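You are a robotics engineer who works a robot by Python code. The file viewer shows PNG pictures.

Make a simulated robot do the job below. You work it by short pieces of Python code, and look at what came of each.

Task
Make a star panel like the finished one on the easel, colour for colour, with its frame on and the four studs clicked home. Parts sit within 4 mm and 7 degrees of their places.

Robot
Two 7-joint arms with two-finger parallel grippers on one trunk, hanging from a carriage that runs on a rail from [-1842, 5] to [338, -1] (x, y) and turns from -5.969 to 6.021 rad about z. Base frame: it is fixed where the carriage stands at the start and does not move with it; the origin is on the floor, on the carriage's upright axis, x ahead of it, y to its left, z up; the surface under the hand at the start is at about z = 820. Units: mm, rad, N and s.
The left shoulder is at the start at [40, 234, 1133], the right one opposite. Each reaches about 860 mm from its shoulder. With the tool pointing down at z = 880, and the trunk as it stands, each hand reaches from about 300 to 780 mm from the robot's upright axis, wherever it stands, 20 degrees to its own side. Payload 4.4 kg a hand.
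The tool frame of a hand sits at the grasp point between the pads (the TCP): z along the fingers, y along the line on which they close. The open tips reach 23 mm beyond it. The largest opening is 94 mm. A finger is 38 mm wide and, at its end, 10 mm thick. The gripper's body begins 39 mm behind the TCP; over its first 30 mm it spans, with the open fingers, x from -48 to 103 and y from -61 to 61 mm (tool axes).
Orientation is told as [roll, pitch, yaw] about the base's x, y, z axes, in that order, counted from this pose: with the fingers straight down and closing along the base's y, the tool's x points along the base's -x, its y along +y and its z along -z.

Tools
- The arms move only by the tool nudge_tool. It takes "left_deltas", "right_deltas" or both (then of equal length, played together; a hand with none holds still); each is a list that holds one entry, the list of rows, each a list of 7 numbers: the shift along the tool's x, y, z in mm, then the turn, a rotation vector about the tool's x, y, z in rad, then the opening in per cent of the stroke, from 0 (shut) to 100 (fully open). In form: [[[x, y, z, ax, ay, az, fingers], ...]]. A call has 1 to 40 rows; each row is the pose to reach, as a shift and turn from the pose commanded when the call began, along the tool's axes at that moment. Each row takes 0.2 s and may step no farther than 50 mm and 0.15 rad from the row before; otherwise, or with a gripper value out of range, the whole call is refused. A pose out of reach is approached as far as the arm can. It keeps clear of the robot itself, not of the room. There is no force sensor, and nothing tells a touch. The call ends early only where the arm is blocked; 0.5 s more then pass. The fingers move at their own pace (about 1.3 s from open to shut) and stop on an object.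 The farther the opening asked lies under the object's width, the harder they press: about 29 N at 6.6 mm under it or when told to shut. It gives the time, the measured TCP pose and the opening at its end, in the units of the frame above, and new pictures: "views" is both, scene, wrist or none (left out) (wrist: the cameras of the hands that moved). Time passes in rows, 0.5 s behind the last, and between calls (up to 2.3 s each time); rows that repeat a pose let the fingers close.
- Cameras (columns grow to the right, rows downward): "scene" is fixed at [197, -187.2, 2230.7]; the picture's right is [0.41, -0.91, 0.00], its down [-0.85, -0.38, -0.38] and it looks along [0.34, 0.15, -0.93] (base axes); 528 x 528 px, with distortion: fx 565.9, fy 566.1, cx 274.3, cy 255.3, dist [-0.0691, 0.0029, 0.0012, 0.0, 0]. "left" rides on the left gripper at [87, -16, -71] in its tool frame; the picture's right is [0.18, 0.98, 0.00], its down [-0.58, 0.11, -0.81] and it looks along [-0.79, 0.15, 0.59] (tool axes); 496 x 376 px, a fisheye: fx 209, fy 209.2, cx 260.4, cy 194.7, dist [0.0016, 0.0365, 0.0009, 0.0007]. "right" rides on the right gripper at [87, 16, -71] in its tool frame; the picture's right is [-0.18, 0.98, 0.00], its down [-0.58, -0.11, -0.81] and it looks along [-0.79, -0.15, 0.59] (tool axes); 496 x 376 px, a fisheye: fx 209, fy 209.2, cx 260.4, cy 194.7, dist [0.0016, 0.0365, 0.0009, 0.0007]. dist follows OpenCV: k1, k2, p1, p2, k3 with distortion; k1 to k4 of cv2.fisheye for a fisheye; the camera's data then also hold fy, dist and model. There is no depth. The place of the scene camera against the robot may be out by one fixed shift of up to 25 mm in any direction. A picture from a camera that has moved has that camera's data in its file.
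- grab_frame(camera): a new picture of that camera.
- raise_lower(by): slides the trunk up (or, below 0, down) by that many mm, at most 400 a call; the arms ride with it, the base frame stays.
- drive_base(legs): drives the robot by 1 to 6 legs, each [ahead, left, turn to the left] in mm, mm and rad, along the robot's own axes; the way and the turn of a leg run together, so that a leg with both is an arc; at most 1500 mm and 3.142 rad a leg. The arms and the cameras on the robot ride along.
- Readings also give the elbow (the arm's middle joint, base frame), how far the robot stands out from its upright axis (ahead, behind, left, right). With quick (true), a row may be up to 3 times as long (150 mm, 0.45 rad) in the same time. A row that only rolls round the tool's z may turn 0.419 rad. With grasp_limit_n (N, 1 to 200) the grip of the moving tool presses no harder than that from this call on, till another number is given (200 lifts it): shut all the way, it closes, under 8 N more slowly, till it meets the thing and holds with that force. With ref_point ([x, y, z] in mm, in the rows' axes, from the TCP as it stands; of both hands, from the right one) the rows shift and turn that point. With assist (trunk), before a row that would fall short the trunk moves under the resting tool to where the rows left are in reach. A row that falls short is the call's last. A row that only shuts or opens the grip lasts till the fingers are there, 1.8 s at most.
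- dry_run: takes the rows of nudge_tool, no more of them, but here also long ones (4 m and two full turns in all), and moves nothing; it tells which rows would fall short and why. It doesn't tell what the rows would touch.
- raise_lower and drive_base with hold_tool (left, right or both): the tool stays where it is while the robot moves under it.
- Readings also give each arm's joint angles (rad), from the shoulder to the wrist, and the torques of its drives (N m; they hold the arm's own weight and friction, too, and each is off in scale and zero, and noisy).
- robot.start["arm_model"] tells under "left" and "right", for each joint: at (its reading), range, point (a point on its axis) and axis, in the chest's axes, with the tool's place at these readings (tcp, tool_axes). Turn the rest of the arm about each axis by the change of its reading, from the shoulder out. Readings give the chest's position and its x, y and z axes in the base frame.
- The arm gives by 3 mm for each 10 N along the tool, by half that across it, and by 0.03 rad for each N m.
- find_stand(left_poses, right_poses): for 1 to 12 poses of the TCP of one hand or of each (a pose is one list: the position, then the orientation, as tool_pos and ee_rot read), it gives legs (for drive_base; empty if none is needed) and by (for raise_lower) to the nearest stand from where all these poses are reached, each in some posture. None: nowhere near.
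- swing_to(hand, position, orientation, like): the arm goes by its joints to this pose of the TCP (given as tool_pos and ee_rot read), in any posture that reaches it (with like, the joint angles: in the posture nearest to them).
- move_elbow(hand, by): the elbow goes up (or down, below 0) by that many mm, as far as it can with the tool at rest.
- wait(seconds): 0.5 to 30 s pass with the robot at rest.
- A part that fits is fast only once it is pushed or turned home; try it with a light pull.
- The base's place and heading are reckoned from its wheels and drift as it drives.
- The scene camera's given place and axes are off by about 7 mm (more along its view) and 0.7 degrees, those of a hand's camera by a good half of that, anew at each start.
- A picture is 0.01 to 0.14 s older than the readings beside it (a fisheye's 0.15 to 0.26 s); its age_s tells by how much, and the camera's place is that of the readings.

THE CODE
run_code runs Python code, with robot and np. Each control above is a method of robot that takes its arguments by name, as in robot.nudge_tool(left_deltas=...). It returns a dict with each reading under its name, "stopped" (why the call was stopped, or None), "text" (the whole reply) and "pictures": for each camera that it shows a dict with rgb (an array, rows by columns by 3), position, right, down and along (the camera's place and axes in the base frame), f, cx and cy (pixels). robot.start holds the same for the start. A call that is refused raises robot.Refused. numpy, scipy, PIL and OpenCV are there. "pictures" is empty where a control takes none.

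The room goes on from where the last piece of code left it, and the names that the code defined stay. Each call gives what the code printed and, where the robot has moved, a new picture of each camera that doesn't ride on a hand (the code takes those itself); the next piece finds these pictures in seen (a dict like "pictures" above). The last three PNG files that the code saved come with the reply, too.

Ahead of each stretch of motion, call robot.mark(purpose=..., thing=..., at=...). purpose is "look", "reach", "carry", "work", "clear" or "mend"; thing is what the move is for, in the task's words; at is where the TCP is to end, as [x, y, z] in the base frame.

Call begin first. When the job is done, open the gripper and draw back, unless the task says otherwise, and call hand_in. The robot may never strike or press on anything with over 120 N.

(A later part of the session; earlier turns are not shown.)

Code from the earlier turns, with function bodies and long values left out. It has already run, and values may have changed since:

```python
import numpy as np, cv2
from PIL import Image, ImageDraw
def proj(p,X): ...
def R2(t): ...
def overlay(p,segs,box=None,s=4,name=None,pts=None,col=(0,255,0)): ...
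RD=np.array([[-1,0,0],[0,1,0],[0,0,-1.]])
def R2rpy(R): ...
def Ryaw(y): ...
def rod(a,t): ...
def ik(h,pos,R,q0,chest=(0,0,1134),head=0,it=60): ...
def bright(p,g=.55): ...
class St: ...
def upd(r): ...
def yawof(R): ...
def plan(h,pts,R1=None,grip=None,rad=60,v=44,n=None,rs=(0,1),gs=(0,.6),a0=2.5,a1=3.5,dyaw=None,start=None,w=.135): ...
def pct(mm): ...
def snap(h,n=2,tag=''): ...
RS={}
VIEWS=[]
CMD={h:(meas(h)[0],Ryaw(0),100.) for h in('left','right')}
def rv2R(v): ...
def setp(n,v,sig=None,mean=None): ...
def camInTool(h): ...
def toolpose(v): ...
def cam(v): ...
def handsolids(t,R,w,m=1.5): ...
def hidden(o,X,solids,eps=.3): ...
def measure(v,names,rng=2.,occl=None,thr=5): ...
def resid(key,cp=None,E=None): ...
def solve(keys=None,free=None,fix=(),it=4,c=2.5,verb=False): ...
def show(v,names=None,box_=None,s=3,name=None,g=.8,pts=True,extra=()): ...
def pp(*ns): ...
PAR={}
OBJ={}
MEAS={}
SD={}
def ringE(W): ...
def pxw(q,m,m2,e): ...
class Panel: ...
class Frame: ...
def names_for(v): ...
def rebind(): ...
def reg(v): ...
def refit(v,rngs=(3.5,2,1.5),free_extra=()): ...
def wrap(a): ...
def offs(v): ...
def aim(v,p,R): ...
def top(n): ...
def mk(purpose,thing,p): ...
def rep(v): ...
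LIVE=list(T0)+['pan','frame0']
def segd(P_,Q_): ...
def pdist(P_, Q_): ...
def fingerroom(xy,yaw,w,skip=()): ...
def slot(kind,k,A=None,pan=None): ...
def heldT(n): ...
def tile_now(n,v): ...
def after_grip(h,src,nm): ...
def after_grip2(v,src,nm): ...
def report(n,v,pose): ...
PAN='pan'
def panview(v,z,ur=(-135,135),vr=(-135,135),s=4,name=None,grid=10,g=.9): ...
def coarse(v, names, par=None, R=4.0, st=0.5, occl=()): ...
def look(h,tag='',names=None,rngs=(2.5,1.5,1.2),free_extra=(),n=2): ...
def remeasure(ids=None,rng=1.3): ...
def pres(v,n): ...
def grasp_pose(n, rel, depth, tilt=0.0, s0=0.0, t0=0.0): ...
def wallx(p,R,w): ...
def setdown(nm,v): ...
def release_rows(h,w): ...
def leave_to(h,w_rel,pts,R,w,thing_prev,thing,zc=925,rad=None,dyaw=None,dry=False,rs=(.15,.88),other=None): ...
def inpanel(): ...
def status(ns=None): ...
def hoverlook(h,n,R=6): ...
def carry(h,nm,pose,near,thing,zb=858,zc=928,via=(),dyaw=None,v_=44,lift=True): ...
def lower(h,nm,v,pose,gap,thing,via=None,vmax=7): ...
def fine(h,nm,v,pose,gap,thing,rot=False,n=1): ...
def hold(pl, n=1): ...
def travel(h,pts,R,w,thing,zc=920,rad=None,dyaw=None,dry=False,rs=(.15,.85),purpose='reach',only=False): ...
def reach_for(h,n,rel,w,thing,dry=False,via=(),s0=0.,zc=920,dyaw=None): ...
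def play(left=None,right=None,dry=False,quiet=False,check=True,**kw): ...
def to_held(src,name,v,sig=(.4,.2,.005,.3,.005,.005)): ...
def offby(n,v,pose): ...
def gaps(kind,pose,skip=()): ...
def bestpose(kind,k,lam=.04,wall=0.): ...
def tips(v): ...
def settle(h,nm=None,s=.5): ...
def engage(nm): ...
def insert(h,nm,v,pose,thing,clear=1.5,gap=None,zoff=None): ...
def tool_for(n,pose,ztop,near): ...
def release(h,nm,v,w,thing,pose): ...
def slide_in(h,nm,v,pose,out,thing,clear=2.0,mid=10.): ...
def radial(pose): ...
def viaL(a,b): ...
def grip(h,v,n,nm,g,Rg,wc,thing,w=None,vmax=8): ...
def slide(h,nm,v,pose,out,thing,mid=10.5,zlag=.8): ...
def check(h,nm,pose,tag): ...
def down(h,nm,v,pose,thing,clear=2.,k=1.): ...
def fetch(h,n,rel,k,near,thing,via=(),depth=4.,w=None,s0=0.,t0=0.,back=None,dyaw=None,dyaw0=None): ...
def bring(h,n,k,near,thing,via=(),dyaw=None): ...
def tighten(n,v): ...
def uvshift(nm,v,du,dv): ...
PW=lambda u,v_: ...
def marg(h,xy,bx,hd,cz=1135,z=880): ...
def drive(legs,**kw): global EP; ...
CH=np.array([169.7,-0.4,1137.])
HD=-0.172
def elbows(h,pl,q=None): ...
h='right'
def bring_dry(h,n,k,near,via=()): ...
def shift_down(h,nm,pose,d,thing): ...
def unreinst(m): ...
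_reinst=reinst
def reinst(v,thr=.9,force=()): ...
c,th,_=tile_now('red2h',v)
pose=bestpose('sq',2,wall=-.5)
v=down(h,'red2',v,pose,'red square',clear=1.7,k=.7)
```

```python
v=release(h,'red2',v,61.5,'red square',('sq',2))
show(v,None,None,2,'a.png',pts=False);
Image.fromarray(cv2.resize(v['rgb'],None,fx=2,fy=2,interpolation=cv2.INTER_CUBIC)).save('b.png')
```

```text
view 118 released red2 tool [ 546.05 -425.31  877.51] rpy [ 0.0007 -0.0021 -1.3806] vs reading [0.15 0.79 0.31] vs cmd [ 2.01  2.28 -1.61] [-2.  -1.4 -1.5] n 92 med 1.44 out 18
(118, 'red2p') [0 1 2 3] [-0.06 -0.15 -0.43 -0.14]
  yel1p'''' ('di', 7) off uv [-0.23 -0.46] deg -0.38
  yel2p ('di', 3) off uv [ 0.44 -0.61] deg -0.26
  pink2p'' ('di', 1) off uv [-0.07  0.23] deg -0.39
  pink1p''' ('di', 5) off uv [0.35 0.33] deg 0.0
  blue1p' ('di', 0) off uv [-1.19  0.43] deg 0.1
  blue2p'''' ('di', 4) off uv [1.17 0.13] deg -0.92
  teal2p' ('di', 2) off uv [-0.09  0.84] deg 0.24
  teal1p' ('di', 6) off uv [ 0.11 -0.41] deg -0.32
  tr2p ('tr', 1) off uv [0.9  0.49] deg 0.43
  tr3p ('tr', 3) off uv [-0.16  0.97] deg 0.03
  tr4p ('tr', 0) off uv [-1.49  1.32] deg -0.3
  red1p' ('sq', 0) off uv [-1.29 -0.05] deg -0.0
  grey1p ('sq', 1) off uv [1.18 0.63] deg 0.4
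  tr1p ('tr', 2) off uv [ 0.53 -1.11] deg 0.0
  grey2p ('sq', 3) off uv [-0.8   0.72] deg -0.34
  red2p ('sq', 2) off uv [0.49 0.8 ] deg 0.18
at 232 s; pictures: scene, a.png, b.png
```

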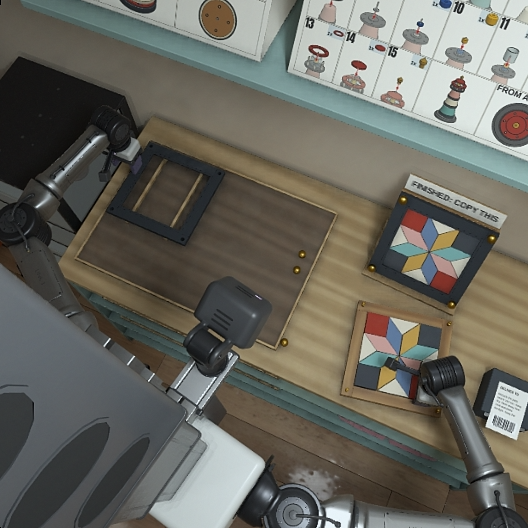

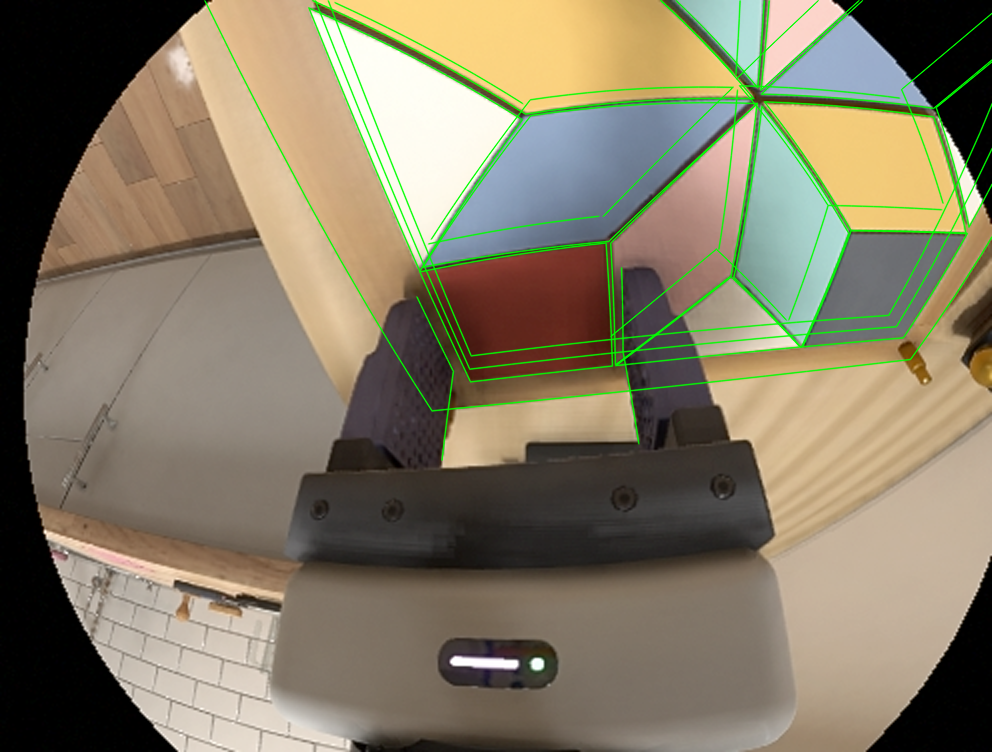

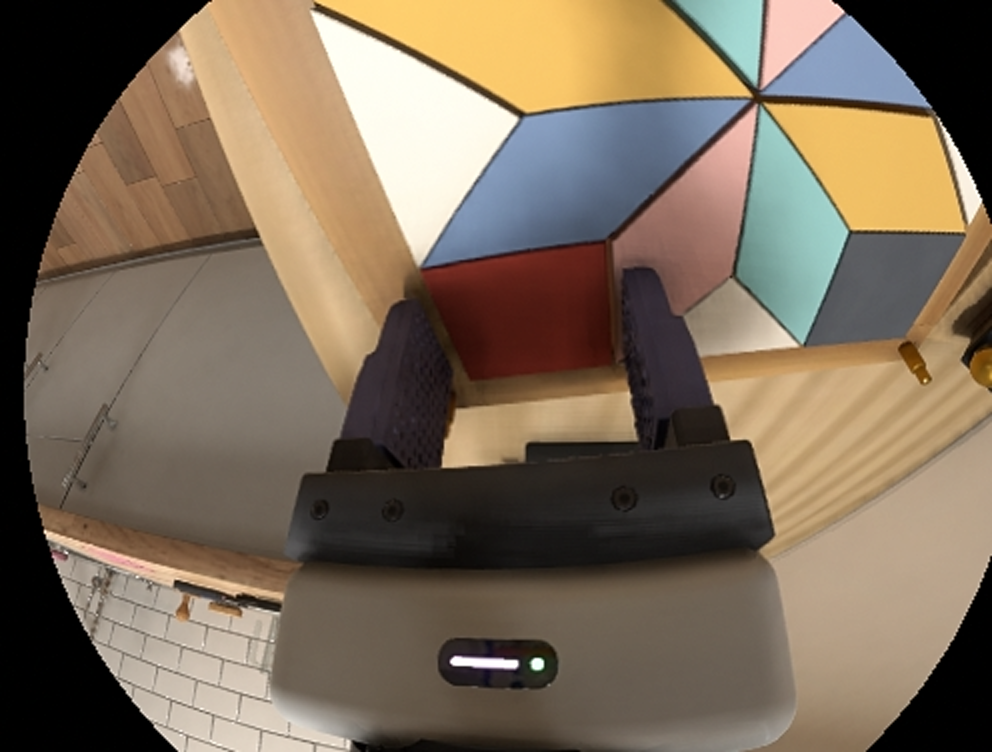

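```python
solve(it=1,verb=True)
def PW3(u,v_,z): return np.r_[PAR[PAN][:2]+R2(PAR[PAN][2])@[u,v_],z]
ZR=PAR['zs'][2]+PAR['pdim'][2]; print(ZR)
cands=[]
for vv in VIEWS:
    if vv['hand']=='scene' or 'names' not in vv or (vv['id'],'pan') not in MEAS: continue
    q=cam(vv); sol=handsolids(*toolpose(vv),vv['w'])+[s for n in vv['names'] if type(OBJ[n]).__name__=='Held' for s in OBJ[n].solids(vv)]
    for k,(a,b) in enumerate([(1,1),(-1,1),(-1,-1),(1,-1)]):
        X=np.array([PW3(110*a,110*b,ZR+z) for z in(0,12,25)]); u=proj(q,X)
        if (u[:,0]<8).any() or (u[:,0]>488).any() or (u[:,1]<8).any() or (u[:,1]>368).any() or np.hypot(u[:,0]-q['cx'],u[:,1]-q['cy']).max()>235 or hidden(q['position'],X,sol).any(): continue
        d=X[1]-q['position']; cands.append((np.linalg.norm(d),vv['id'],k,np.linalg.norm(u[0]-u[2]),np.degrees(np.arcsin(-d[2]/np.linalg.norm(d)))))
cands.sort(); print(len(cands)); print([(round(a),b,c,round(d),round(e)) for a,b,c,d,e in cands[:60]])
```

```text
n 8020 median|r| 0.65 >3: 0.049
845.3203232258902
89
[(105, 91, 1, 28, 59), (105, 90, 1, 28, 59), (108, 89, 1, 26, 60), (117, 85, 0, 31, 50), (117, 84, 0, 31, 50), (117, 88, 1, 22, 62), (119, 48, 2, 36, 49), (119, 47, 2, 36, 50), (122, 83, 0, 29, 51), (127, 82, 0, 25, 55), (127, 46, 2, 32, 52), (127, 23, 1, 45, 24), (127, 45, 2, 31, 53), (127, 22, 1, 45, 25), (128, 21, 1, 44, 26), (137, 20, 1, 39, 33), (174, 48, 1, 32, 31), (175, 47, 1, 31, 31), (179, 46, 1, 29, 34), (181, 45, 1, 29, 34), (182, 31, 1, 30, 28), (182, 30, 1, 30, 28), (194, 29, 1, 26, 33), (198, 36, 3, 27, 25), (199, 35, 3, 27, 25), (206, 34, 3, 25, 30), (213, 40, 3, 24, 29), (213, 39, 3, 23, 29), (216, 61, 0, 27, 25), (216, 60, 0, 27, 25), (219, 91, 0, 27, 24), (219, 90, 0, 27, 24), (220, 89, 0, 26, 25), (220, 58, 0, 26, 28), (221, 57,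 0, 25, 28), (227, 88, 0, 25, 27), (228, 51, 0, 22, 27), (228, 52, 0, 22, 27), (229, 53, 2, 25, 23), (229, 54, 2, 25, 23), (231, 118, 3, 24, 24), (231, 117, 3, 24, 24), (233, 51, 2, 24, 27), (234, 116, 3, 24, 26), (234, 52, 2, 24, 26), (234, 15, 0, 21, 26), (235, 114, 3, 23, 27), (235, 115, 3, 23, 27), (250, 36, 1, 22, 20), (250, 35, 1, 21, 20), (255, 109, 2, 21, 22), (255, 110, 2, 21, 22), (255, 111, 2, 21, 22), (256, 108, 2, 20, 23), (259, 34, 1, 20, 23), (265, 107, 2, 20, 24), (265, 106, 2, 20, 24), (276, 67, 3, 20, 19), (276, 66, 3, 20, 19), (276, 79, 2, 20, 19)]
at 232 s; pictures: none, as the robot has not moved
```

```python
def sideview(q,c,hw=12,z0=-4,z1=32,s=10,grid=True,g=.8):
    # picture resampled on the upright plane through c that faces the camera
    d=c[:2]-q['position'][:2]; d/=np.linalg.norm(d); r=np.array([d[1],-d[0],0])
    a=(np.arange(int(2*hw*s))+.5)/s-hw; z=z1-(np.arange(int((z1-z0)*s))+.5)/s
    G=c+a[None,:,None]*r+z[:,None,None]*np.array([0,0,1.]); uv=proj(q,G).astype(np.float32)
    im=cv2.remap(bright(q,g)['rgb'],uv[...,0],uv[...,1],cv2.INTER_CUBIC)
    if grid:
        for zz in range(int(np.ceil(z0/5))*5,int(z1),5):
            y=int((z1-zz)*s); cv2.line(im,(0,y),(12,y),(0,255,0),1); cv2.putText(im,str(zz),(14,y+4),0,.35,(0,255,0),1)
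        for aa in range(-int(hw//2*2),int(hw),2):
            x=int((aa+hw)*s); cv2.line(im,(x,0),(x,14 if aa==0 else 6),(0,255,0),1); cv2.line(im,(x,im.shape[0]-(14 if aa==0 else 6)),(x,im.shape[0]),(0,255,0),1)
    return im
PEGUV=[(1,1),(-1,1),(-1,-1),(1,-1)]
sel=[(23,1),(20,1),(48,1),(91,1),(85,0),(61,0),(48,2),(53,2),(36,3),(118,3)]
ims=[sideview(cam(VIEWS[i]),PW3(110*PEGUV[k][0],110*PEGUV[k][1],ZR),z0=-8,z1=34) for i,k in sel]
Image.fromarray(np.vstack([np.hstack(ims[:5]),np.hstack(ims[5:])])).save('a.png')
```

```text
at 232 s; pictures: a.png
```

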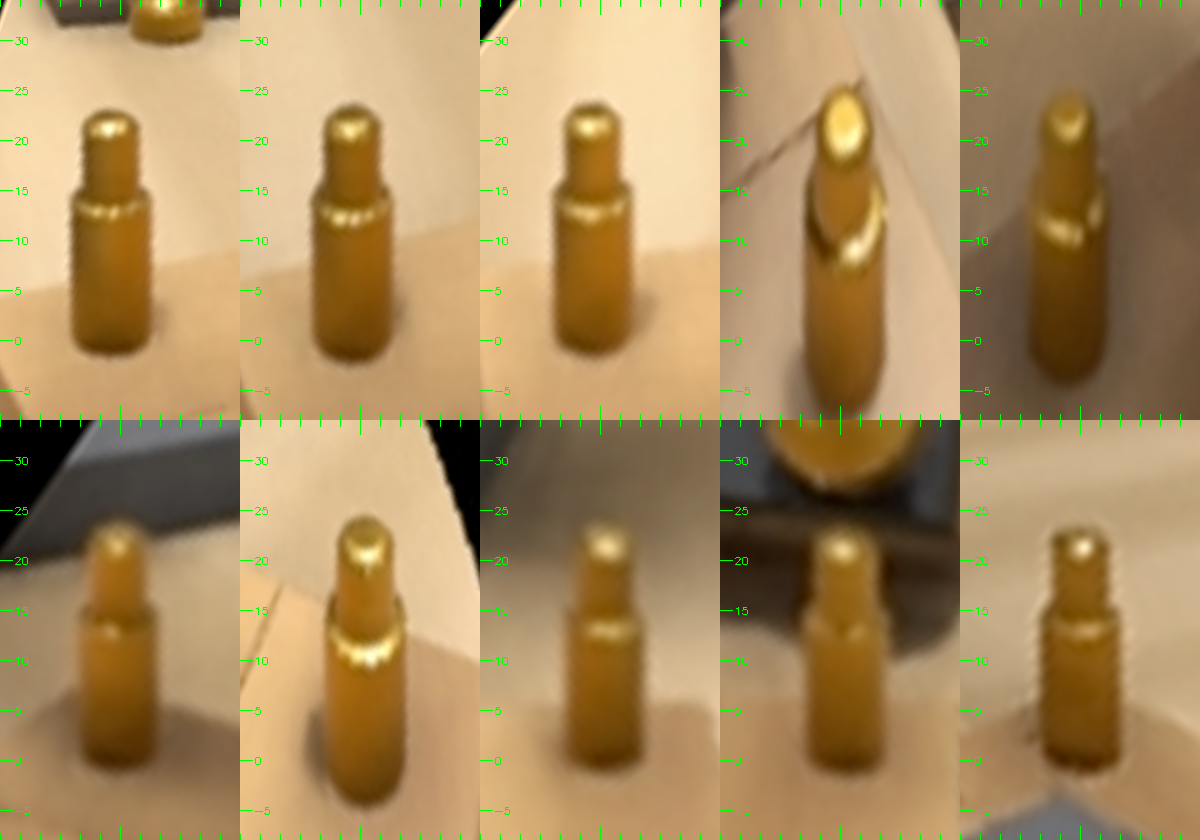

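```python
open('lib26.py','w').write('''
class Pegs:
    def __init__(s,name,pan): s.name=name; s.pan=pan; s.deps=[pan,'peg','zs','pdim']; OBJ[name]=s
    def pos(s,k):
        x,y,t=PAR[s.pan]; a,b=PEGUV[k]; return np.r_[np.array([x,y])+R2(t)@[a*PAR['peg'][0],b*PAR['peg'][0]],PAR['zs'][2]+PAR['pdim'][2]]
    def edges(s,v):
        o=campose(v)[0]; E=[]
        for k in range(4):
            c=s.pos(k); d=c[:2]-o[:2]; L=np.linalg.norm(d); d=d/L; n=np.array([d[1],-d[0]])
            for r,z0,z1 in((PAR['peg'][1],0,14.),(PAR['peg'][2],14.,22.5)):
                for sg in(-1,1):
                    m=c+np.r_[sg*n*r*np.sqrt(1-(r/L)**2)-d*r*r/L,0]; E.append([m+[0,0,z0],m+[0,0,z1]])
        return np.array(E)
    def solids(s,v): return []
    def cand(s,v,q):
        E=s.edges(v); return [(i,s.pos(i//4)+[0,0,E[i,:,2].mean()-s.pos(0)[2]],1.2) for i in range(16) if not(getattr(s,'toponly',0) and i%4<2)]
'''); exec(open('lib26.py').read())
setp('peg',[109.5,4.,2.8],[2,.5,.5]); Pegs('pegs','pan')
ids=sorted({c[1] for c in cands})
for rng in(2.5,1.5):
    for i in ids:
        vv=VIEWS[i]; measure(vv,['pegs'],rng,occl=[n for n in vv['names'] if type(OBJ[n]).__name__ in('Held','Tile')])
    solve([k for k in MEAS if k[1]=='pegs'],free=['peg'],it=3,verb=True); pp('peg')
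for i in (23,20,48,91,85,61,53,36,118,111): pres(VIEWS[i],'pegs')
fv=[k[0] for k in MEAS if k[1]=='frame0']; print(fv)
x,y,t,z,ax,ay=PAR['frame0']; L=[]
for i in fv:
    vv=VIEWS[i]
    if vv['hand']=='scene': continue
    q=cam(vv); p,R=OBJ['frame0'].T(vv)
    for k,(a,b) in enumerate(PEGUV):
        X=p+R@[109.3*a,109.3*b,0]; u=proj(q,X)
        if 8<u[0]<488 and 8<u[1]<368 and np.hypot(u[0]-q['cx'],u[1]-q['cy'])<235 and not hidden(q['position'],X[None],handsolids(*toolpose(vv),vv['w']))[0]: L.append((round(np.linalg.norm(X-q['position'])),i,k))
L.sort(); print(L)
```

```text
n 458 median|r| 0.77 >3: 0.061
peg [110.4181   3.934    2.7822] +- [0.014  0.0148 0.0209]
n 432 median|r| 0.61 >3: 0.032
peg [110.5771   3.9482   2.7891] +- [0.0102 0.0124 0.0196]
(23, 'pegs') [4 5 6 7] [-0.36 -0.05 -0.42 -0.13]
(20, 'pegs') [ 4  5  6  7 12 13] [-0.16  0.11 -0.28  0.13  0.1  -0.06]
(48, 'pegs') [4 5 6 7 8 9] [-0.03 -0.03 -0.13 -0.02 -0.4  -0.16]
(91, 'pegs') [0 1 4 5 7] [-0.23 -0.21 -0.86 -0.49 -0.9 ]
(85, 'pegs') [0 1 3] [-0.26 -0.45 -0.65]
(61, 'pegs') [0 1 3 8] [ 0.19  0.02  0.03 -0.16]
(53, 'pegs') [ 0  1  8  9 10] [ 0.05 -0.01 -0.01 -0.04  0.11]
(36, 'pegs') [ 4  5  6  7 12 13 14 15] [ 0.19 -0.03  0.29  0.34 -0.04 -0.19 -0.48  0.5 ]
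(118, 'pegs') [12 13 14 15] [-0.02 -0.05  0.05 -0.05]
(111, 'pegs') [ 8  9 10 11] [0.62 0.13 0.55 0.23]
[0, 1, 3, 5, 6, 15, 16, 17, 20, 21, 22, 23, 24, 26, 27, 28, 39, 40, 41, 42, 43, 45, 46, 47, 48, 49, 50, 62, 63, 64, 65, 66, 67, 68, 69, 70, 71, 72, 73, 74, 75, 96]
[(149, 27, 3), (159, 28, 3), (161, 63, 2), (173, 62, 2), (219, 49, 2), (248, 96, 0), (274, 69, 2), (281, 68, 2), (319, 96, 3), (368, 63, 3), (375, 62, 3), (410, 50, 1), (413, 49, 1), (427, 0, 2), (430, 24, 1), (431, 27, 1), (432, 26, 1), (434, 28, 1), (445, 3, 2), (455, 75, 0), (457, 74, 0), (475, 0, 1), (500, 3, 1), (566, 1, 2), (569, 0, 3), (606, 0, 0), (623, 64, 2), (624, 65, 2), (624, 66, 2), (624, 67, 2), (657, 40, 2), (657, 41, 2), (657, 42, 2), (658, 39, 2), (675, 1, 3), (697, 21, 2), (697, 22, 2), (698, 23, 2), (699, 20, 2), (729, 47, 2), (729, 48, 2), (730, 45, 2), (730, 46, 2), (753, 16, 3), (753, 17, 3), (756, 15, 3), (760, 72, 2), (760, 73, 2), (761, 71, 2), (765, 70, 2), (825, 72, 3), (825, 73, 3), (827, 1, 0), (829, 70, 3), (834, 64, 1), (835, 65, 1), (835, 66, 1), (835, 67, 1), (908, 21, 1), (908, 22, 1), (908, 23, 1), (909, 20, 1), (922, 40, 0), (922, 42, 0), (923, 39, 0), (923, 41, 0), (940, 48, 1), (941, 46, 1), (941, 47, 1), (942, 45, 1), (955, 17, 0), (956, 16, 0), (958, 15, 0), (981, 22, 0), (982, 20, 0), (982, 21, 0), (982, 23, 0), (1007, 45, 0), (1007, 46, 0), (1007, 47, 0), (1007, 48, 0), (1026, 72, 0), (1027, 71, 0), (1027, 73, 0), (1030, 70, 0)]
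at 232 s; pictures: none, as the robot has not moved
```

```python
def planeview(q,p,R,hw=14,s=12,circ=(4,5),g=.55):
    a=(np.arange(int(2*hw*s))+.5)/s-hw
    G=p-a[:,None,None]*R[:,0]-a[None,:,None]*R[:,1]; uv=proj(q,G).astype(np.float32)
    im=cv2.remap(bright(q,g)['rgb'],uv[...,0],uv[...,1],cv2.INTER_CUBIC)
    for r in circ:
        for an in np.arange(0,2*np.pi,np.pi/8): cv2.circle(im,(int((hw+r*np.cos(an))*s),int((hw+r*np.sin(an))*s)),1,(0,255,0),-1)
    return im
ims=[]
for d,i,k in L[:8]:
    vv=VIEWS[i]; p,R=OBJ['frame0'].T(vv); a,b=PEGUV[k]; ims.append(planeview(cam(vv),p+R@[110.6*a,110.6*b,0],R))
Image.fromarray(np.vstack([np.hstack(ims[:4]),np.hstack(ims[4:])])).save('a.png')
Image.fromarray(cv2.resize(bright(VIEWS[27],.6)['rgb'],None,fx=2,fy=2,interpolation=cv2.INTER_CUBIC)).save('b.png')
```

```text
at 232 s; pictures: a.png, b.png
```

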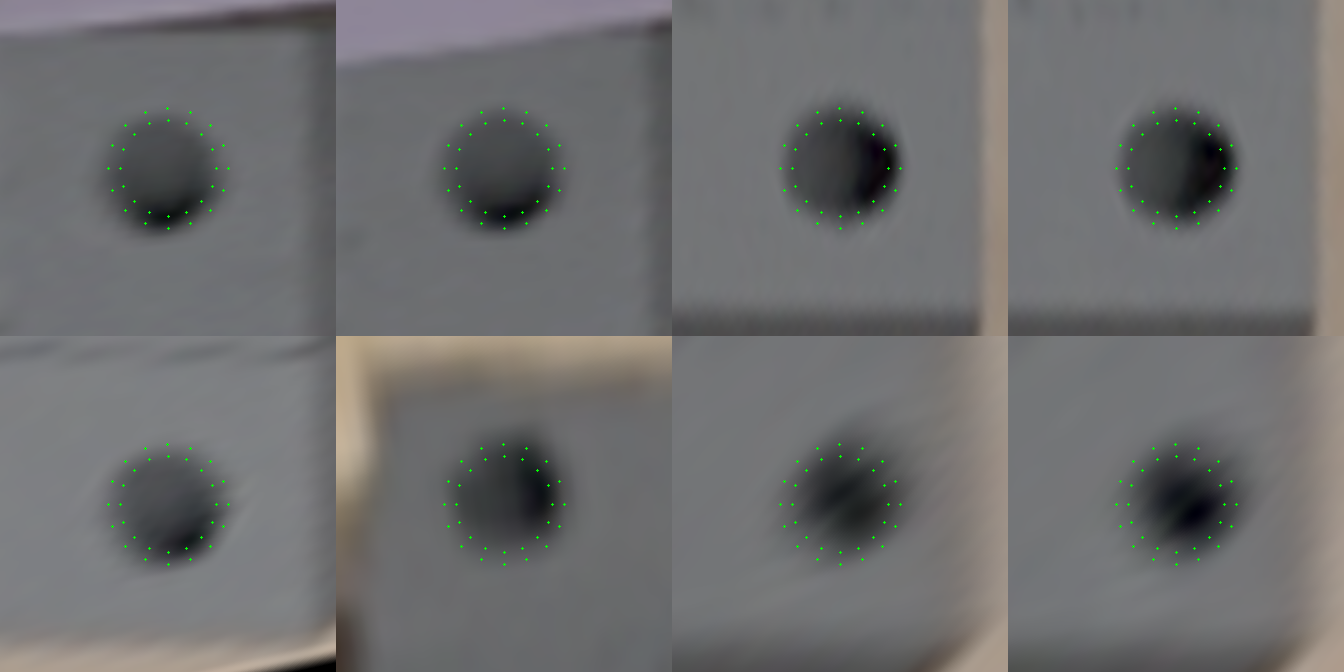

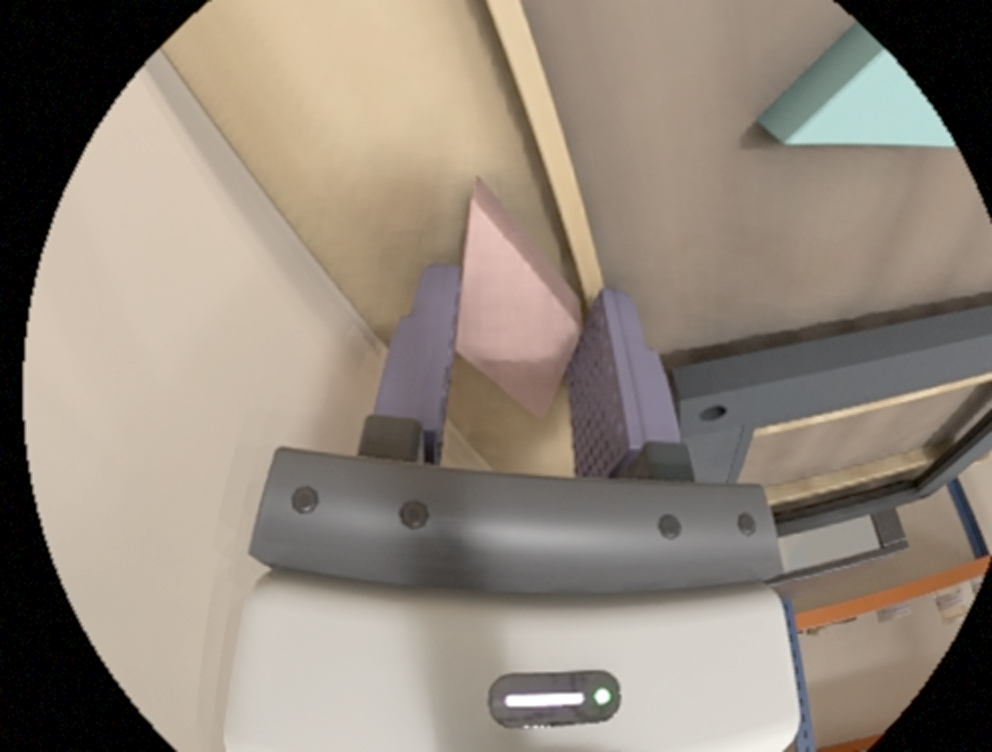

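```python
def simcam(h,p,R):
    vv=[x for x in VIEWS if x['hand']==h][-1]; tc,Rc=camInTool(h); q=dict(vv); q['position']=np.array(p)+R@tc; q['right'],q['down'],q['along']=(R@Rc).T; return q
def visible(h,p,R,w,X):
    q=simcam(h,p,R); u=proj(q,X); ok=(u[:,0]>10)&(u[:,0]<486)&(u[:,1]>10)&(u[:,1]<366)&(np.hypot(u[:,0]-q['cx'],u[:,1]-q['cy'])<232)&~hidden(q['position'],X,handsolids(np.array(p,float),R,w,3))
    return ok,u,np.linalg.norm(X-q['position'],axis=1)
XP=np.array([OBJ['pegs'].pos(k)+[0,0,25] for k in range(4)]); print(XP.round(1))
for p,yaw,w in [((520,-500,990),0,30),((520,-500,990),-20,30),((540,-480,980),-30,30),((560,-480,980),-45,30),((520,-520,990),15,30),((550,-500,970),0,30),((540,-450,990),-20,30),((530,-470,990),-30,60),((560,-470,1000),-10,30),((560,-500,980),-20,30)]:
    ok,u,d=visible('right',p,Ryaw(np.radians(yaw)),w,XP); q,e=ik('right',p,Ryaw(np.radians(yaw)),RS['right_joint angles'],CH,HD)
    print(p,yaw,ok.astype(int),u.round().tolist(),d.round(),round(e,3),q[6].round(2))
pL=PW3(0,107.2,905); print(pL,visible('left',pL,Ryaw(PAR[PAN][2]),31,XP))
```

```text
[[ 687.3 -218.1  870.3]
 [ 470.  -259.8  870.3]
 [ 511.7 -477.   870.3]
 [ 728.9 -435.3  870.3]]
(520, -500, 990) 0 [1 0 1 0] [[438.0, 177.0], [480.0, 48.0], [285.0, 84.0], [322.0, 204.0]] [420. 299. 212. 363.] 0.0 -2.7
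(520, -500, 990) -20 [0 0 1 1] [[485.0, 129.0], [482.0, -42.0], [280.0, 78.0], [363.0, 188.0]] [393. 275. 209. 351.] 0.0 -2.35
(540, -480, 980) -30 [0 0 1 1] [[503.0, 93.0], [447.0, -118.0], [245.0, 77.0], [370.0, 179.0]] [350. 243. 198. 320.] 0.0 -2.12
(560, -480, 980) -45 [0 0 1 1] [[526.0, 12.0], [353.0, -214.0], [220.0, 72.0], [390.0, 152.0]] [317. 235. 199. 291.] 0.0 -1.87
(520, -520, 990) 15 [0 1 1 0] [[409.0, 202.0], [472.0, 103.0], [307.0, 92.0], [301.0, 211.0]] [450. 334. 219. 373.] 0.041 -2.96
(550, -500, 970) 0 [1 0 1 0] [[452.0, 175.0], [506.0, 25.0], [282.0, 61.0], [325.0, 204.0]] [392. 283. 183. 327.] 0.0 -2.71
(540, -450, 990) -20 [1 0 1 1] [[461.0, 128.0], [431.0, -56.0], [224.0, 86.0], [331.0, 191.0]] [352. 241. 215. 335.] 0.0 -2.21
(530, -470, 990) -30 [0 0 1 1] [[491.0, 98.0], [431.0, -94.0], [245.0, 87.0], [364.0, 180.0]] [356. 244. 213. 335.] 0.0 -2.09
(560, -470, 1000) -10 [1 0 1 0] [[452.0, 136.0], [457.0, -41.0], [238.0, 51.0], [322.0, 182.0]] [369. 270. 212. 329.] 0.0 -2.46
(560, -500, 980) -20 [0 0 1 1] [[497.0, 111.0], [490.0, -99.0], [257.0, 45.0], [361.0, 178.0]] [364. 266. 189. 312.] 0.0 -2.37
[ 579.28579366 -242.2631703   905.        ] (array([False, False, False,  True]), array([[243.77316081, 226.82135834],
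       [320.88940917, -47.15311042],
       [-69.85532542,  -7.46521838],
       [ 68.53178282, 203.09904035]]), array([225.29988183, 107.92810808, 227.36047228, 301.3375924 ]))
at 232 s; pictures: none, as the robot has not moved
```

```python
vL=look('left','over frame 2',['frame0','tray'],free_extra=['frame0']); rep(vL); pres(vL,'frame0')
p,R=OBJ['frame0'].T(vL); Ho,Hi,th=PAR['fdim']; BAR=(Ho+Hi)/2
assert np.median(abs(resid((vL['id'],'frame0'))))<1.5
gF=p+R@[0,BAR,0]+[0,0,PAR['fing'][1]-9.5]; RgF=Ryaw(PAR['frame0'][2]); print(gF)
g,Rg=aim(vL,gF,RgF)
plL=hold(plan('left',[np.r_[g[:2],g[2]+35],g],Rg,rad=15,v=20,rs=(0,.5),a0=1.5,a1=3.5,n=8))
p0=CMD['right'][0]
plR=hold(plan('right',[np.r_[p0[:2],935],[540,-455,985]],Ryaw(np.radians(-20)),grip=pct(34),rad=30,v=30,rs=(.15,1),gs=(.4,1),a0=2,a1=3,w=.145))
print(len(plL),len(plR)); r=play(left=plL,right=plR,dry=True); assert 'every row' in r['text']
mk('reach','frame',g); play(left=plL,right=plR)
vL=look('left','at frame',['frame0','tray'],free_extra=['frame0']); rep(vL); pres(vL,'frame0'); print('tool - goal',(toolpose(vL)[0]-gF).round(2))
show(vL,None,None,2,'a.png');
vR=look('right','panel done',LIVE+['pegs'],free_extra=inpanel()); rep(vR); show(vR,['pan','pegs'],None,2,'b.png',pts=False);
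```

```text
view 119 over frame 2 tool [773.08 506.95 936.51] rpy [ 0.0069  0.0069 -0.0019] vs reading [ 0.58 -0.35  0.71] vs cmd [3.77 1.66 1.51] [7.  6.9 1. ] n 22 med 0.26 out 2
(119, 'frame0') [0 2 6 3 7] [ 0.02 -0.02  0.11 -0.01  0.01]
[769.23689119 505.07730337 865.70172947]
10 13
13 rows: every row is in reach
left 13 rows t 234.5 pos [768.6 504.4 866. ] rpy [0.0, 0.004, -0.002] w 50.1 err [3.1 1.  1.8] [ 7.  10.9  1.9] q [1.169, 1.243, -1.316, 1.285, 1.484, -1.415, 0.204]
right 13 rows t 234.5 pos [ 541.2 -452.3  983.4] rpy [0.0, -0.002, -0.35] w 33.8 err [ 1.2  2.7 -1.6] [-0.7 -1.9 -0.9] q [1.702, 1.26, -1.686, 2.012, -1.532, 1.56, -2.213]
view 120 at frame tool [768.35 503.65 865.27] rpy [ 0.0004  0.0029 -0.0023] vs reading [-0.25 -0.75 -0.73] vs cmd [2.88 0.24 1.08] [7.4 9.9 1.6] n 20 med 0.39 out 0
(120, 'frame0') [0 2 6 3 7] [-0.17 -0.03  0.03  0.04  0.16]
tool - goal [-0.89 -1.43 -0.43]
view 121 panel done tool [ 541.79 -453.19  984.06] rpy [ 0.003  -0.0009 -0.3476] vs reading [ 0.59 -0.89  0.66] vs cmd [ 1.79  1.81 -0.94] [ 2.5 -1.9  1.4] n 140 med 1.02 out 15
at 235 s; pictures: scene, a.png, b.png
```

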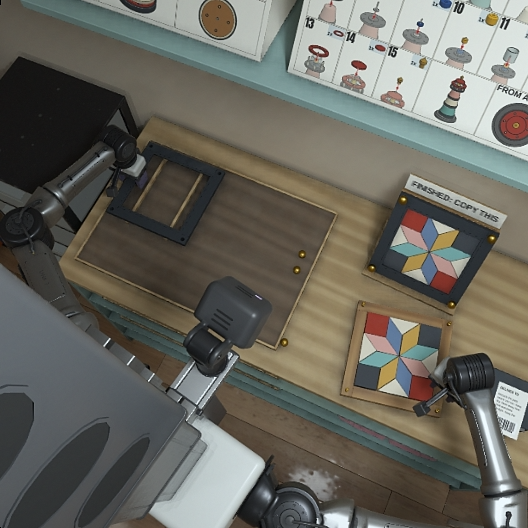

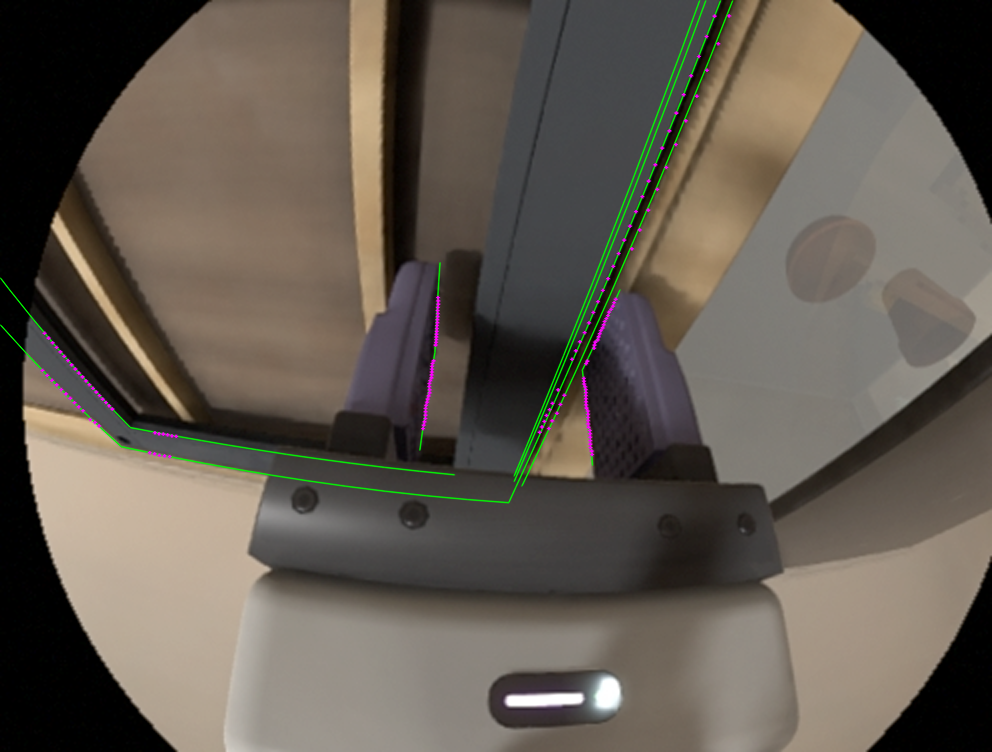

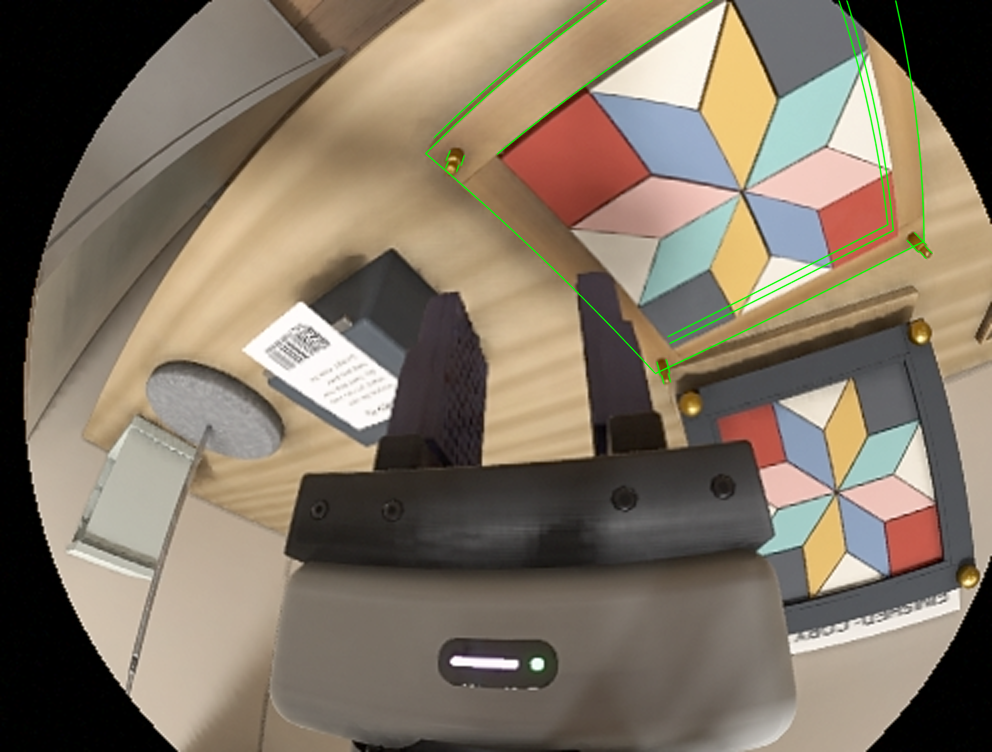

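```python
g,Rg=aim(vL,gF,RgF); g[2]=CMD['left'][0][2]; Rg=CMD['left'][1]
mk('reach','frame',g); play(left=[(g,Rg,pct(50)),(g,Rg,0.)])
vL=look('left','frame gripped',['tray'],); vL['names'].append('frame0g'); Frame('frame0g',PAR['frame0'],(1.5,1.5,.008,.3,.002,.002)); refit(vL,(2.5,1.5,1.2),['frame0g']); rep(vL); pres(vL,'frame0g'); print((PAR['frame0g']-PAR['frame0']).round(3))
vFg=vL
show(vL,None,None,2,'a.png');
print(RS['left_joint torques'])
```

```text
left 2 rows t 235.8 pos [769.  505.9 865.6] rpy [-0.005, 0.0, -0.001] w 30.2 err [2.6 1.1 1.4] [2.  6.9 2.9] q [1.168, 1.241, -1.312, 1.276, 1.491, -1.414, 0.195]
Traceback (most recent call last):
  File "code126", line 3, in <module>
    vL=look('left','frame gripped',['tray'],); vL['names'].append('frame0g'); Frame('frame0g',PAR['frame0'],(1.5,1.5,.008,.3,.002,.002)); refit(vL,(2.5,1.5,1.2),['frame0g']); rep(vL); pres(vL,'frame0g'); print((PAR['frame0g']-PAR['frame0']).round(3))
ValueError: need at least one array to concatenate
at 236 s; pictures: scene
```

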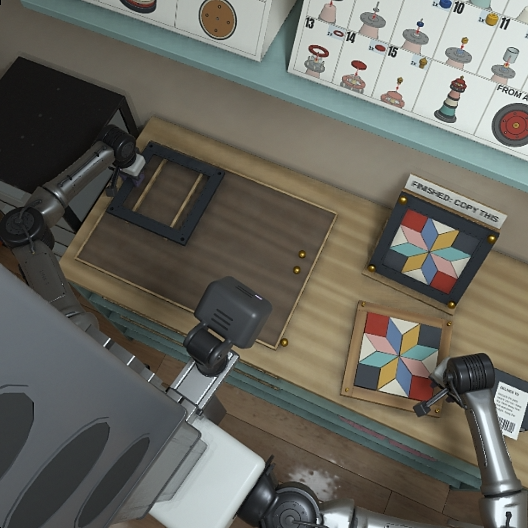

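```python
VIEWS.pop() if 'frame gripped'==VIEWS[-1]['tag'] else None
def fcand(s,v,q):
    E=s.edges(v); out=[]; c,R=s.T(v)
    for i in range(4):
        m=E[i].mean(0); n=(m-c)/np.linalg.norm(m-c); e=E[i,1]-E[i,0]; mi=E[i+4].mean(0)
        if n@(q['position']-m)<0: out.append((i,m-n,1.))
        else:
            wd=pxw(q,m,E[i+8].mean(0),e)
            if wd>3: out.append((i,m-n,2.))
            out.append((i+8,E[i+8].mean(0)+R[:,2],2. if wd>3 else 3.))
        wi=pxw(q,mi,mi-R[:,2]*4.5,e)
        if n@(q['position']-mi)>0 or wi<.5: out.append((i+4,mi+n,1.))
        elif wi>2: out.append((i+4,mi+n,3.))
    return out
Frame.cand=fcand
Frame('frame0g',PAR['frame0'],(1.5,1.5,.008,.3,.002,.002))
vL=look('left','frame gripped',['tray','frame0g'],free_extra=['frame0g']); rep(vL); pres(vL,'frame0g'); print((PAR['frame0g']-PAR['frame0']).round(3))
vFg=vL
show(vL,None,None,2,'a.png');
print(RS['left_joint torques'])
```

```text
view 122 frame gripped tool [769.14 505.29 864.9 ] rpy [-0.0076 -0.0003 -0.0015] vs reading [ 0.14 -0.61 -0.7 ] vs cmd [2.78 0.45 0.7 ] [-0.6  6.6  2.4] n 18 med 0.34 out 2
(122, 'frame0g') [0 4 2 6 3 7] [ 0.03 -0.04 -0.02 -0.08  0.03 -0.03]
[ 0.754 -0.098 -0.001  0.136  0.002  0.001]
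[16.04, 6.55, 7.49, 0.26, 0.01, 0.04, -0.02]
at 236 s; pictures: a.png
```

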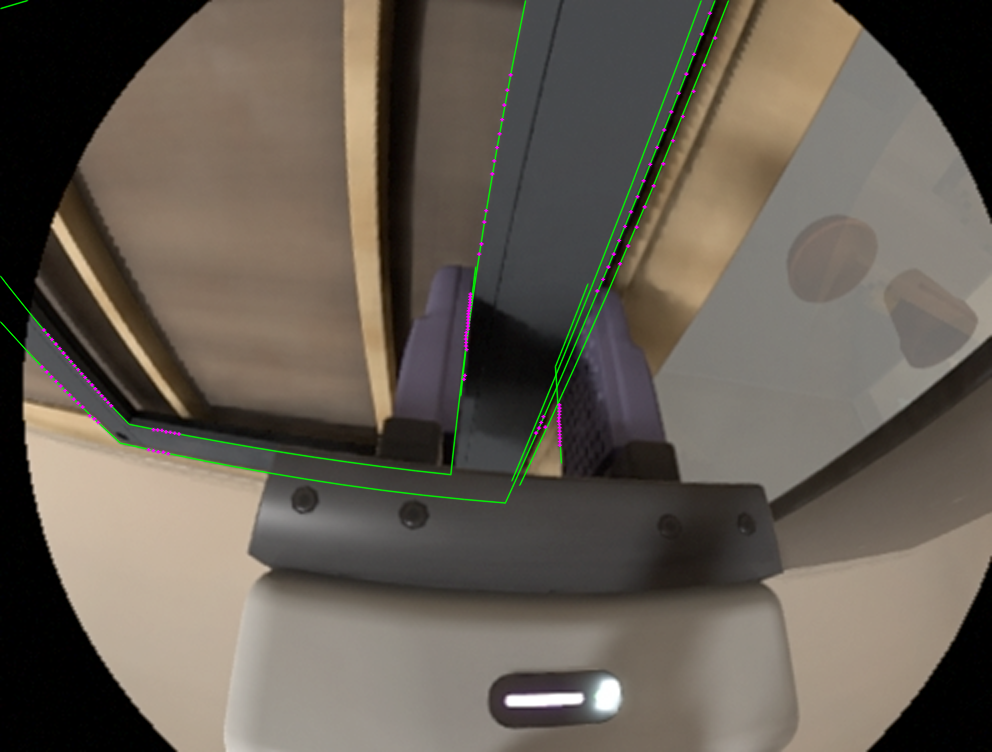

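```python
def frame_to_held(src,name,v,sig):
    t,Rt=toolpose(v); p,R=OBJ[src].T(v); pl=RD@Rt.T@(p-t); M=RD@Rt.T@R
    ax=np.cross([0,0,1],M[:,2]); s_=np.linalg.norm(ax); rv=ax/max(s_,1e-12)*np.arcsin(s_); Z=rv2R(rv).T@M
    Frame(name,[pl[0],pl[1],np.arctan2(Z[1,0],Z[0,0]),pl[2],rv[0],rv[1]],sig,hand=v['hand'])
frame_to_held('frame0g','frameh',vFg,(1.,.6,.004,5,.05,.01)); print(PAR['frameh'].round(4)); FH0=PAR['frameh'].copy()
p0,R0,g0=CMD['left']
pl=[(p0+[0,0,z],R0,g0) for z in(2,6,13,22,31,38,42,44,44)]
mk('carry','frame',p0+[0,0,44]); play(left=pl)
vL=reg(snap('left',2,'frame lifted')); vL['names']=['tray','frameh','Fleft']
print(RS['left_joint torques'])
show(vL,vL['names'],None,2,'a.png');
```

```text
[   0.7006 -107.385    -0.0022  -12.9263    0.0058    0.0036]
left 9 rows t 237.9 pos [769.  506.5 909.4] rpy [0.002, 0.0, -0.002] w 30.2 err [2.6 1.7 1.2] [9.  6.9 1.9] q [1.229, 1.262, -1.276, 1.311, 1.478, -1.513, 0.206]
[16.62, 6.48, 9.06, 0.97, 0.33, 0.13, -0.02]
at 238 s; pictures: scene, a.png
```

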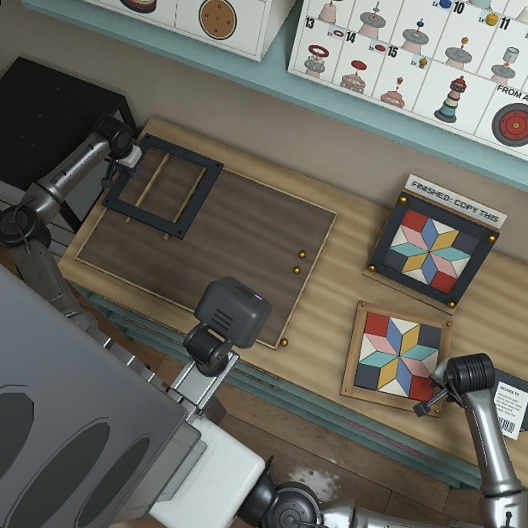

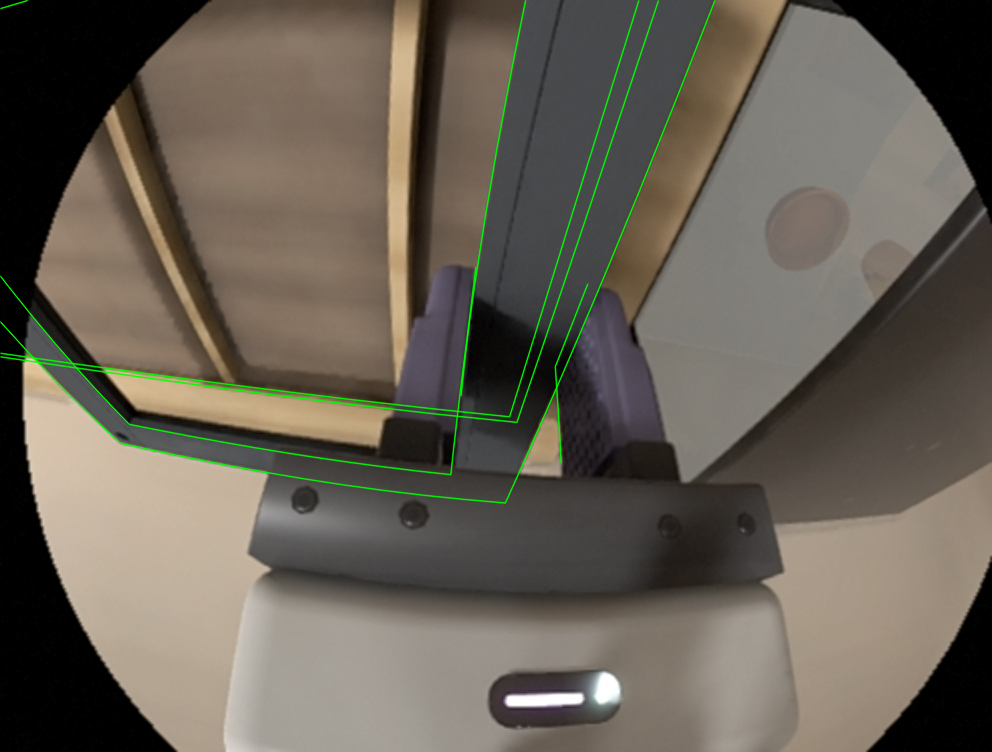

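```python
refit(vL,(2.5,1.5,1.2),['frameh']); rep(vL); pres(vL,'frameh'); print(PAR['frameh'].round(4),(PAR['frameh']-FH0).round(4),SD['frameh'].round(4))
def frame_tool(n,pos,yaw):
    x,y,t,z,ax,ay=PAR[n]; Rl=RD@rv2R([ax,ay,0])@rod([0,0,1],t); pl=RD@np.array([x,y,z])
    R=rod([0,0,1],yaw)@Rl.T; return np.array(pos)-R@pl,R
def holes(n,T):
    p,R=OBJ[n].T(T); P=PAR['peg'][0]; return np.array([p+R@[P*a,P*b,-PAR['fdim'][2]] for a,b in PEGUV])
def hole_report(n,T):
    H=holes(n,T); PG=np.array([OBJ['pegs'].pos(k) for k in range(4)]); d=H-PG; d[:,:2]=d[:,:2]@R2(PAR[PAN][2])
    print('holes - pegs (u,v, bottom over rim):',d.round(2).tolist()); return d
ZR=PAR['zs'][2]+PAR['pdim'][2]
pT,RT=frame_tool('frameh',PW3(0,0,ZR+31+PAR['fdim'][2]),PAR[PAN][2]); print(pT,R2rpy(RT))
pT,RT=aim(vL,pT,RT); pT[:2]+=offs(vL)[0][:2]-[2.5,.8]; p0=CMD['left'][0]
plL=hold(plan('left',[[742,440,928],[600,130,930],np.r_[pT[:2]+[0,25],928],pT],RT,rad=[40,160,40],v=38,rs=(.1,.85),a0=4,a1=6))
for i,(p,R,g) in enumerate(plL):
    H=holes('frameh',(p,R)); print(i,p.round(),round(np.degrees(yawof(R)),1),'far right',H[3].round(),'near right',H[2].round())
r=play(left=plL,dry=True)
e=elbows('left',plL); print([x[2][3].round().tolist() for x in e[::4]], e[-1][0].round(2))
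```

```text
view 123 frame lifted tool [769.26 507.06 909.5 ] rpy [ 0.0013  0.0003 -0.0022] vs reading [0.26 0.56 0.1 ] vs cmd [2.91 2.21 1.31] [8.2 7.3 1.7] n 20 med 0.3 out 0
(123, 'frameh') [0 4 2 6 3 7] [-0.01  0.02 -0.01 -0.01  0.04 -0.11]
[   0.9994 -107.2723   -0.0013  -12.8926    0.005     0.0055] [ 0.2989  0.1126  0.0009  0.0338 -0.0007  0.0018] [0.634  0.1082 0.0019 0.1381 0.0026 0.0042]
[ 578.06900704 -242.35946424  901.72928632] [-0.00504724 -0.00548009  0.19073787]
0 [764. 500. 910.] -0.2 far right [875. 281. 885.] near right [654. 282. 885.]
1 [759. 486. 914.] -0.2 far right [870. 268. 889.] near right [649. 269. 889.]
2 [751. 464. 920.] -0.1 far right [862. 246. 895.] near right [641. 247. 895.]
3 [739. 434. 926.] 0.3 far right [851. 216. 901.] near right [630. 216. 901.]
4 [724. 400. 928.] 0.7 far right [838. 183. 904.] near right [617. 181. 903.]
5 [708. 366. 928.] 1.2 far right [824. 150. 904.] near right [603. 146. 903.]
6 [692. 332. 929.] 1.7 far right [811. 117. 904.] near right [590. 111. 904.]
7 [677. 298. 929.] 2.3 far right [797.  85. 905.] near right [576.  76. 904.]
8 [661. 264. 929.] 3.0 far right [784.  52. 905.] near right [563.  41. 904.]
9 [647. 229. 929.] 3.7 far right [772.  19. 905.] near right [552.   5. 905.]
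10 [634. 194. 929.] 4.4 far right [762. -15. 905.] near right [541. -31. 905.]
11 [623. 159. 930.] 5.1 far right [753. -49. 906.] near right [533. -68. 905.]
12 [613. 123. 930.] 5.8 far right [746. -83. 906.] near right [ 526. -105.  905.]
13 [605.  86. 930.] 6.5 far right [ 740. -118.  906.] near right [ 520. -142.  905.]
14 [598.  50. 929.] 7.2 far right [ 736. -153.  906.] near right [ 516. -180.  905.]
15 [593.  13. 929.] 7.8 far right [ 733. -188.  906.] near right [ 514. -218.  905.]
16 [589. -24. 929.] 8.5 far right [ 732. -224.  906.] near right [ 513. -256.  905.]
17 [587. -62. 929.] 9.0 far right [ 731. -260.  906.] near right [ 513. -294.  905.]
18 [584. -99. 929.] 9.6 far right [ 730. -296.  906.] near right [ 512. -332.  905.]
19 [ 581. -136.  928.] 10.1 far right [ 729. -332.  906.] near right [ 512. -370.  904.]
20 [ 579. -171.  928.] 10.5 far right [ 728. -365.  905.] near right [ 511. -405.  904.]
21 [ 577. -199.  926.] 10.8 far right [ 728. -393.  904.] near right [ 510. -434.  902.]
22 [ 576. -221.  920.] 10.8 far right [ 727. -414.  897.] near right [ 509. -455.  896.]
23 [ 576. -234.  910.] 10.8 far right [ 726. -427.  888.] near right [ 509. -469.  886.]
24 [ 576. -241.  903.] 10.8 far right [ 726. -434.  880.] near right [ 509. -475.  879.]
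25 [ 576. -243.  901.] 10.8 far right [ 726. -436.  878.] near right [ 509. -477.  877.]
26 [ 576. -243.  900.] 10.8 far right [ 726. -437.  878.] near right [ 509. -478.  877.]
27 [ 576. -243.  900.] 10.8 far right [ 726. -437.  878.] near right [ 509. -478.  876.]
28 rows: every row is in reach
[[440.0, 545.0, 1097.0], [432.0, 550.0, 1102.0], [465.0, 528.0, 1088.0], [544.0, 443.0, 1059.0], [604.0, 300.0, 1040.0], [606.0, 153.0, 1043.0], [585.0, 87.0, 1038.0]] [ 1.29 -0.13 -1.45  1.42  1.25 -1.67  1.88]
at 238 s; pictures: scene
```

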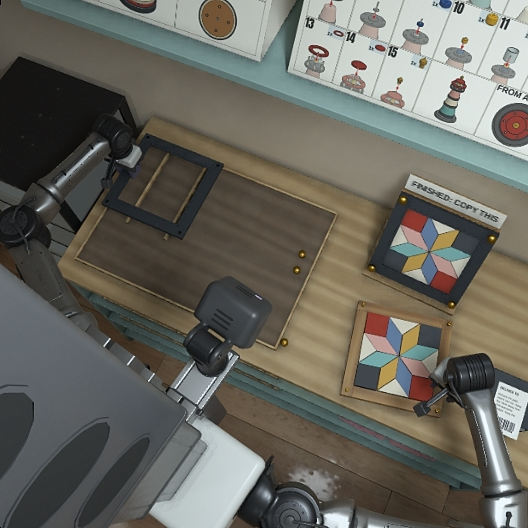

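```python
mk('carry','frame',pT); play(left=plL)
upd(robot.wait(seconds=.5))
LIVE[:]=[n for n in LIVE if n not in('frame0','tray')]
vL=look('left','frame over pegs',LIVE+['pegs','frameh'],free_extra=['frameh']); rep(vL); pres(vL,'frameh'); print(PAR['frameh'].round(4)); hole_report('frameh',toolpose(vL))
show(vL,['frameh','pegs','pan'],None,2,'a.png');
vR=reg(snap('right',3,'frame over pegs R'))
p,R=OBJ['frameh'].T(vL); E=OBJ['frameh'].edges(vL)
overlay(bright(cam(vR),.8),[tuple(e) for e in E],None,2,'b.png');
```

```text
left 28 rows t 243.7 pos [ 579.1 -240.9  899.7] rpy [-0.008, -0.001, 0.189] w 30.2 err [ 3.5  2.3 -0.7] [ 4.5 11.1 -0. ] q [1.302, -0.126, -1.457, 1.422, 1.279, -1.663, 1.878]
view 124 frame over pegs tool [ 577.97 -241.08  901.32] rpy [-0.0075  0.0021  0.1887] vs reading [-1.03 -0.18  1.52] vs cmd [2.4  2.08 0.9 ] [ 4.4 14.2 -0.3] n 122 med 1.0 out 23
(124, 'frameh') [0 4 2 6 3 7] [-0.09 -0.07 -0.04 -0.1   0.03 -0.1 ]
[   1.065  -107.2623   -0.0007  -13.0081    0.0046    0.0051]
holes - pegs (u,v, bottom over rim): [[-0.05, 1.07, 29.61], [-0.04, 1.37, 31.21], [-0.34, 1.37, 31.85], [-0.34, 1.07, 30.26]]
at 244 s; pictures: scene, a.png, b.png
```

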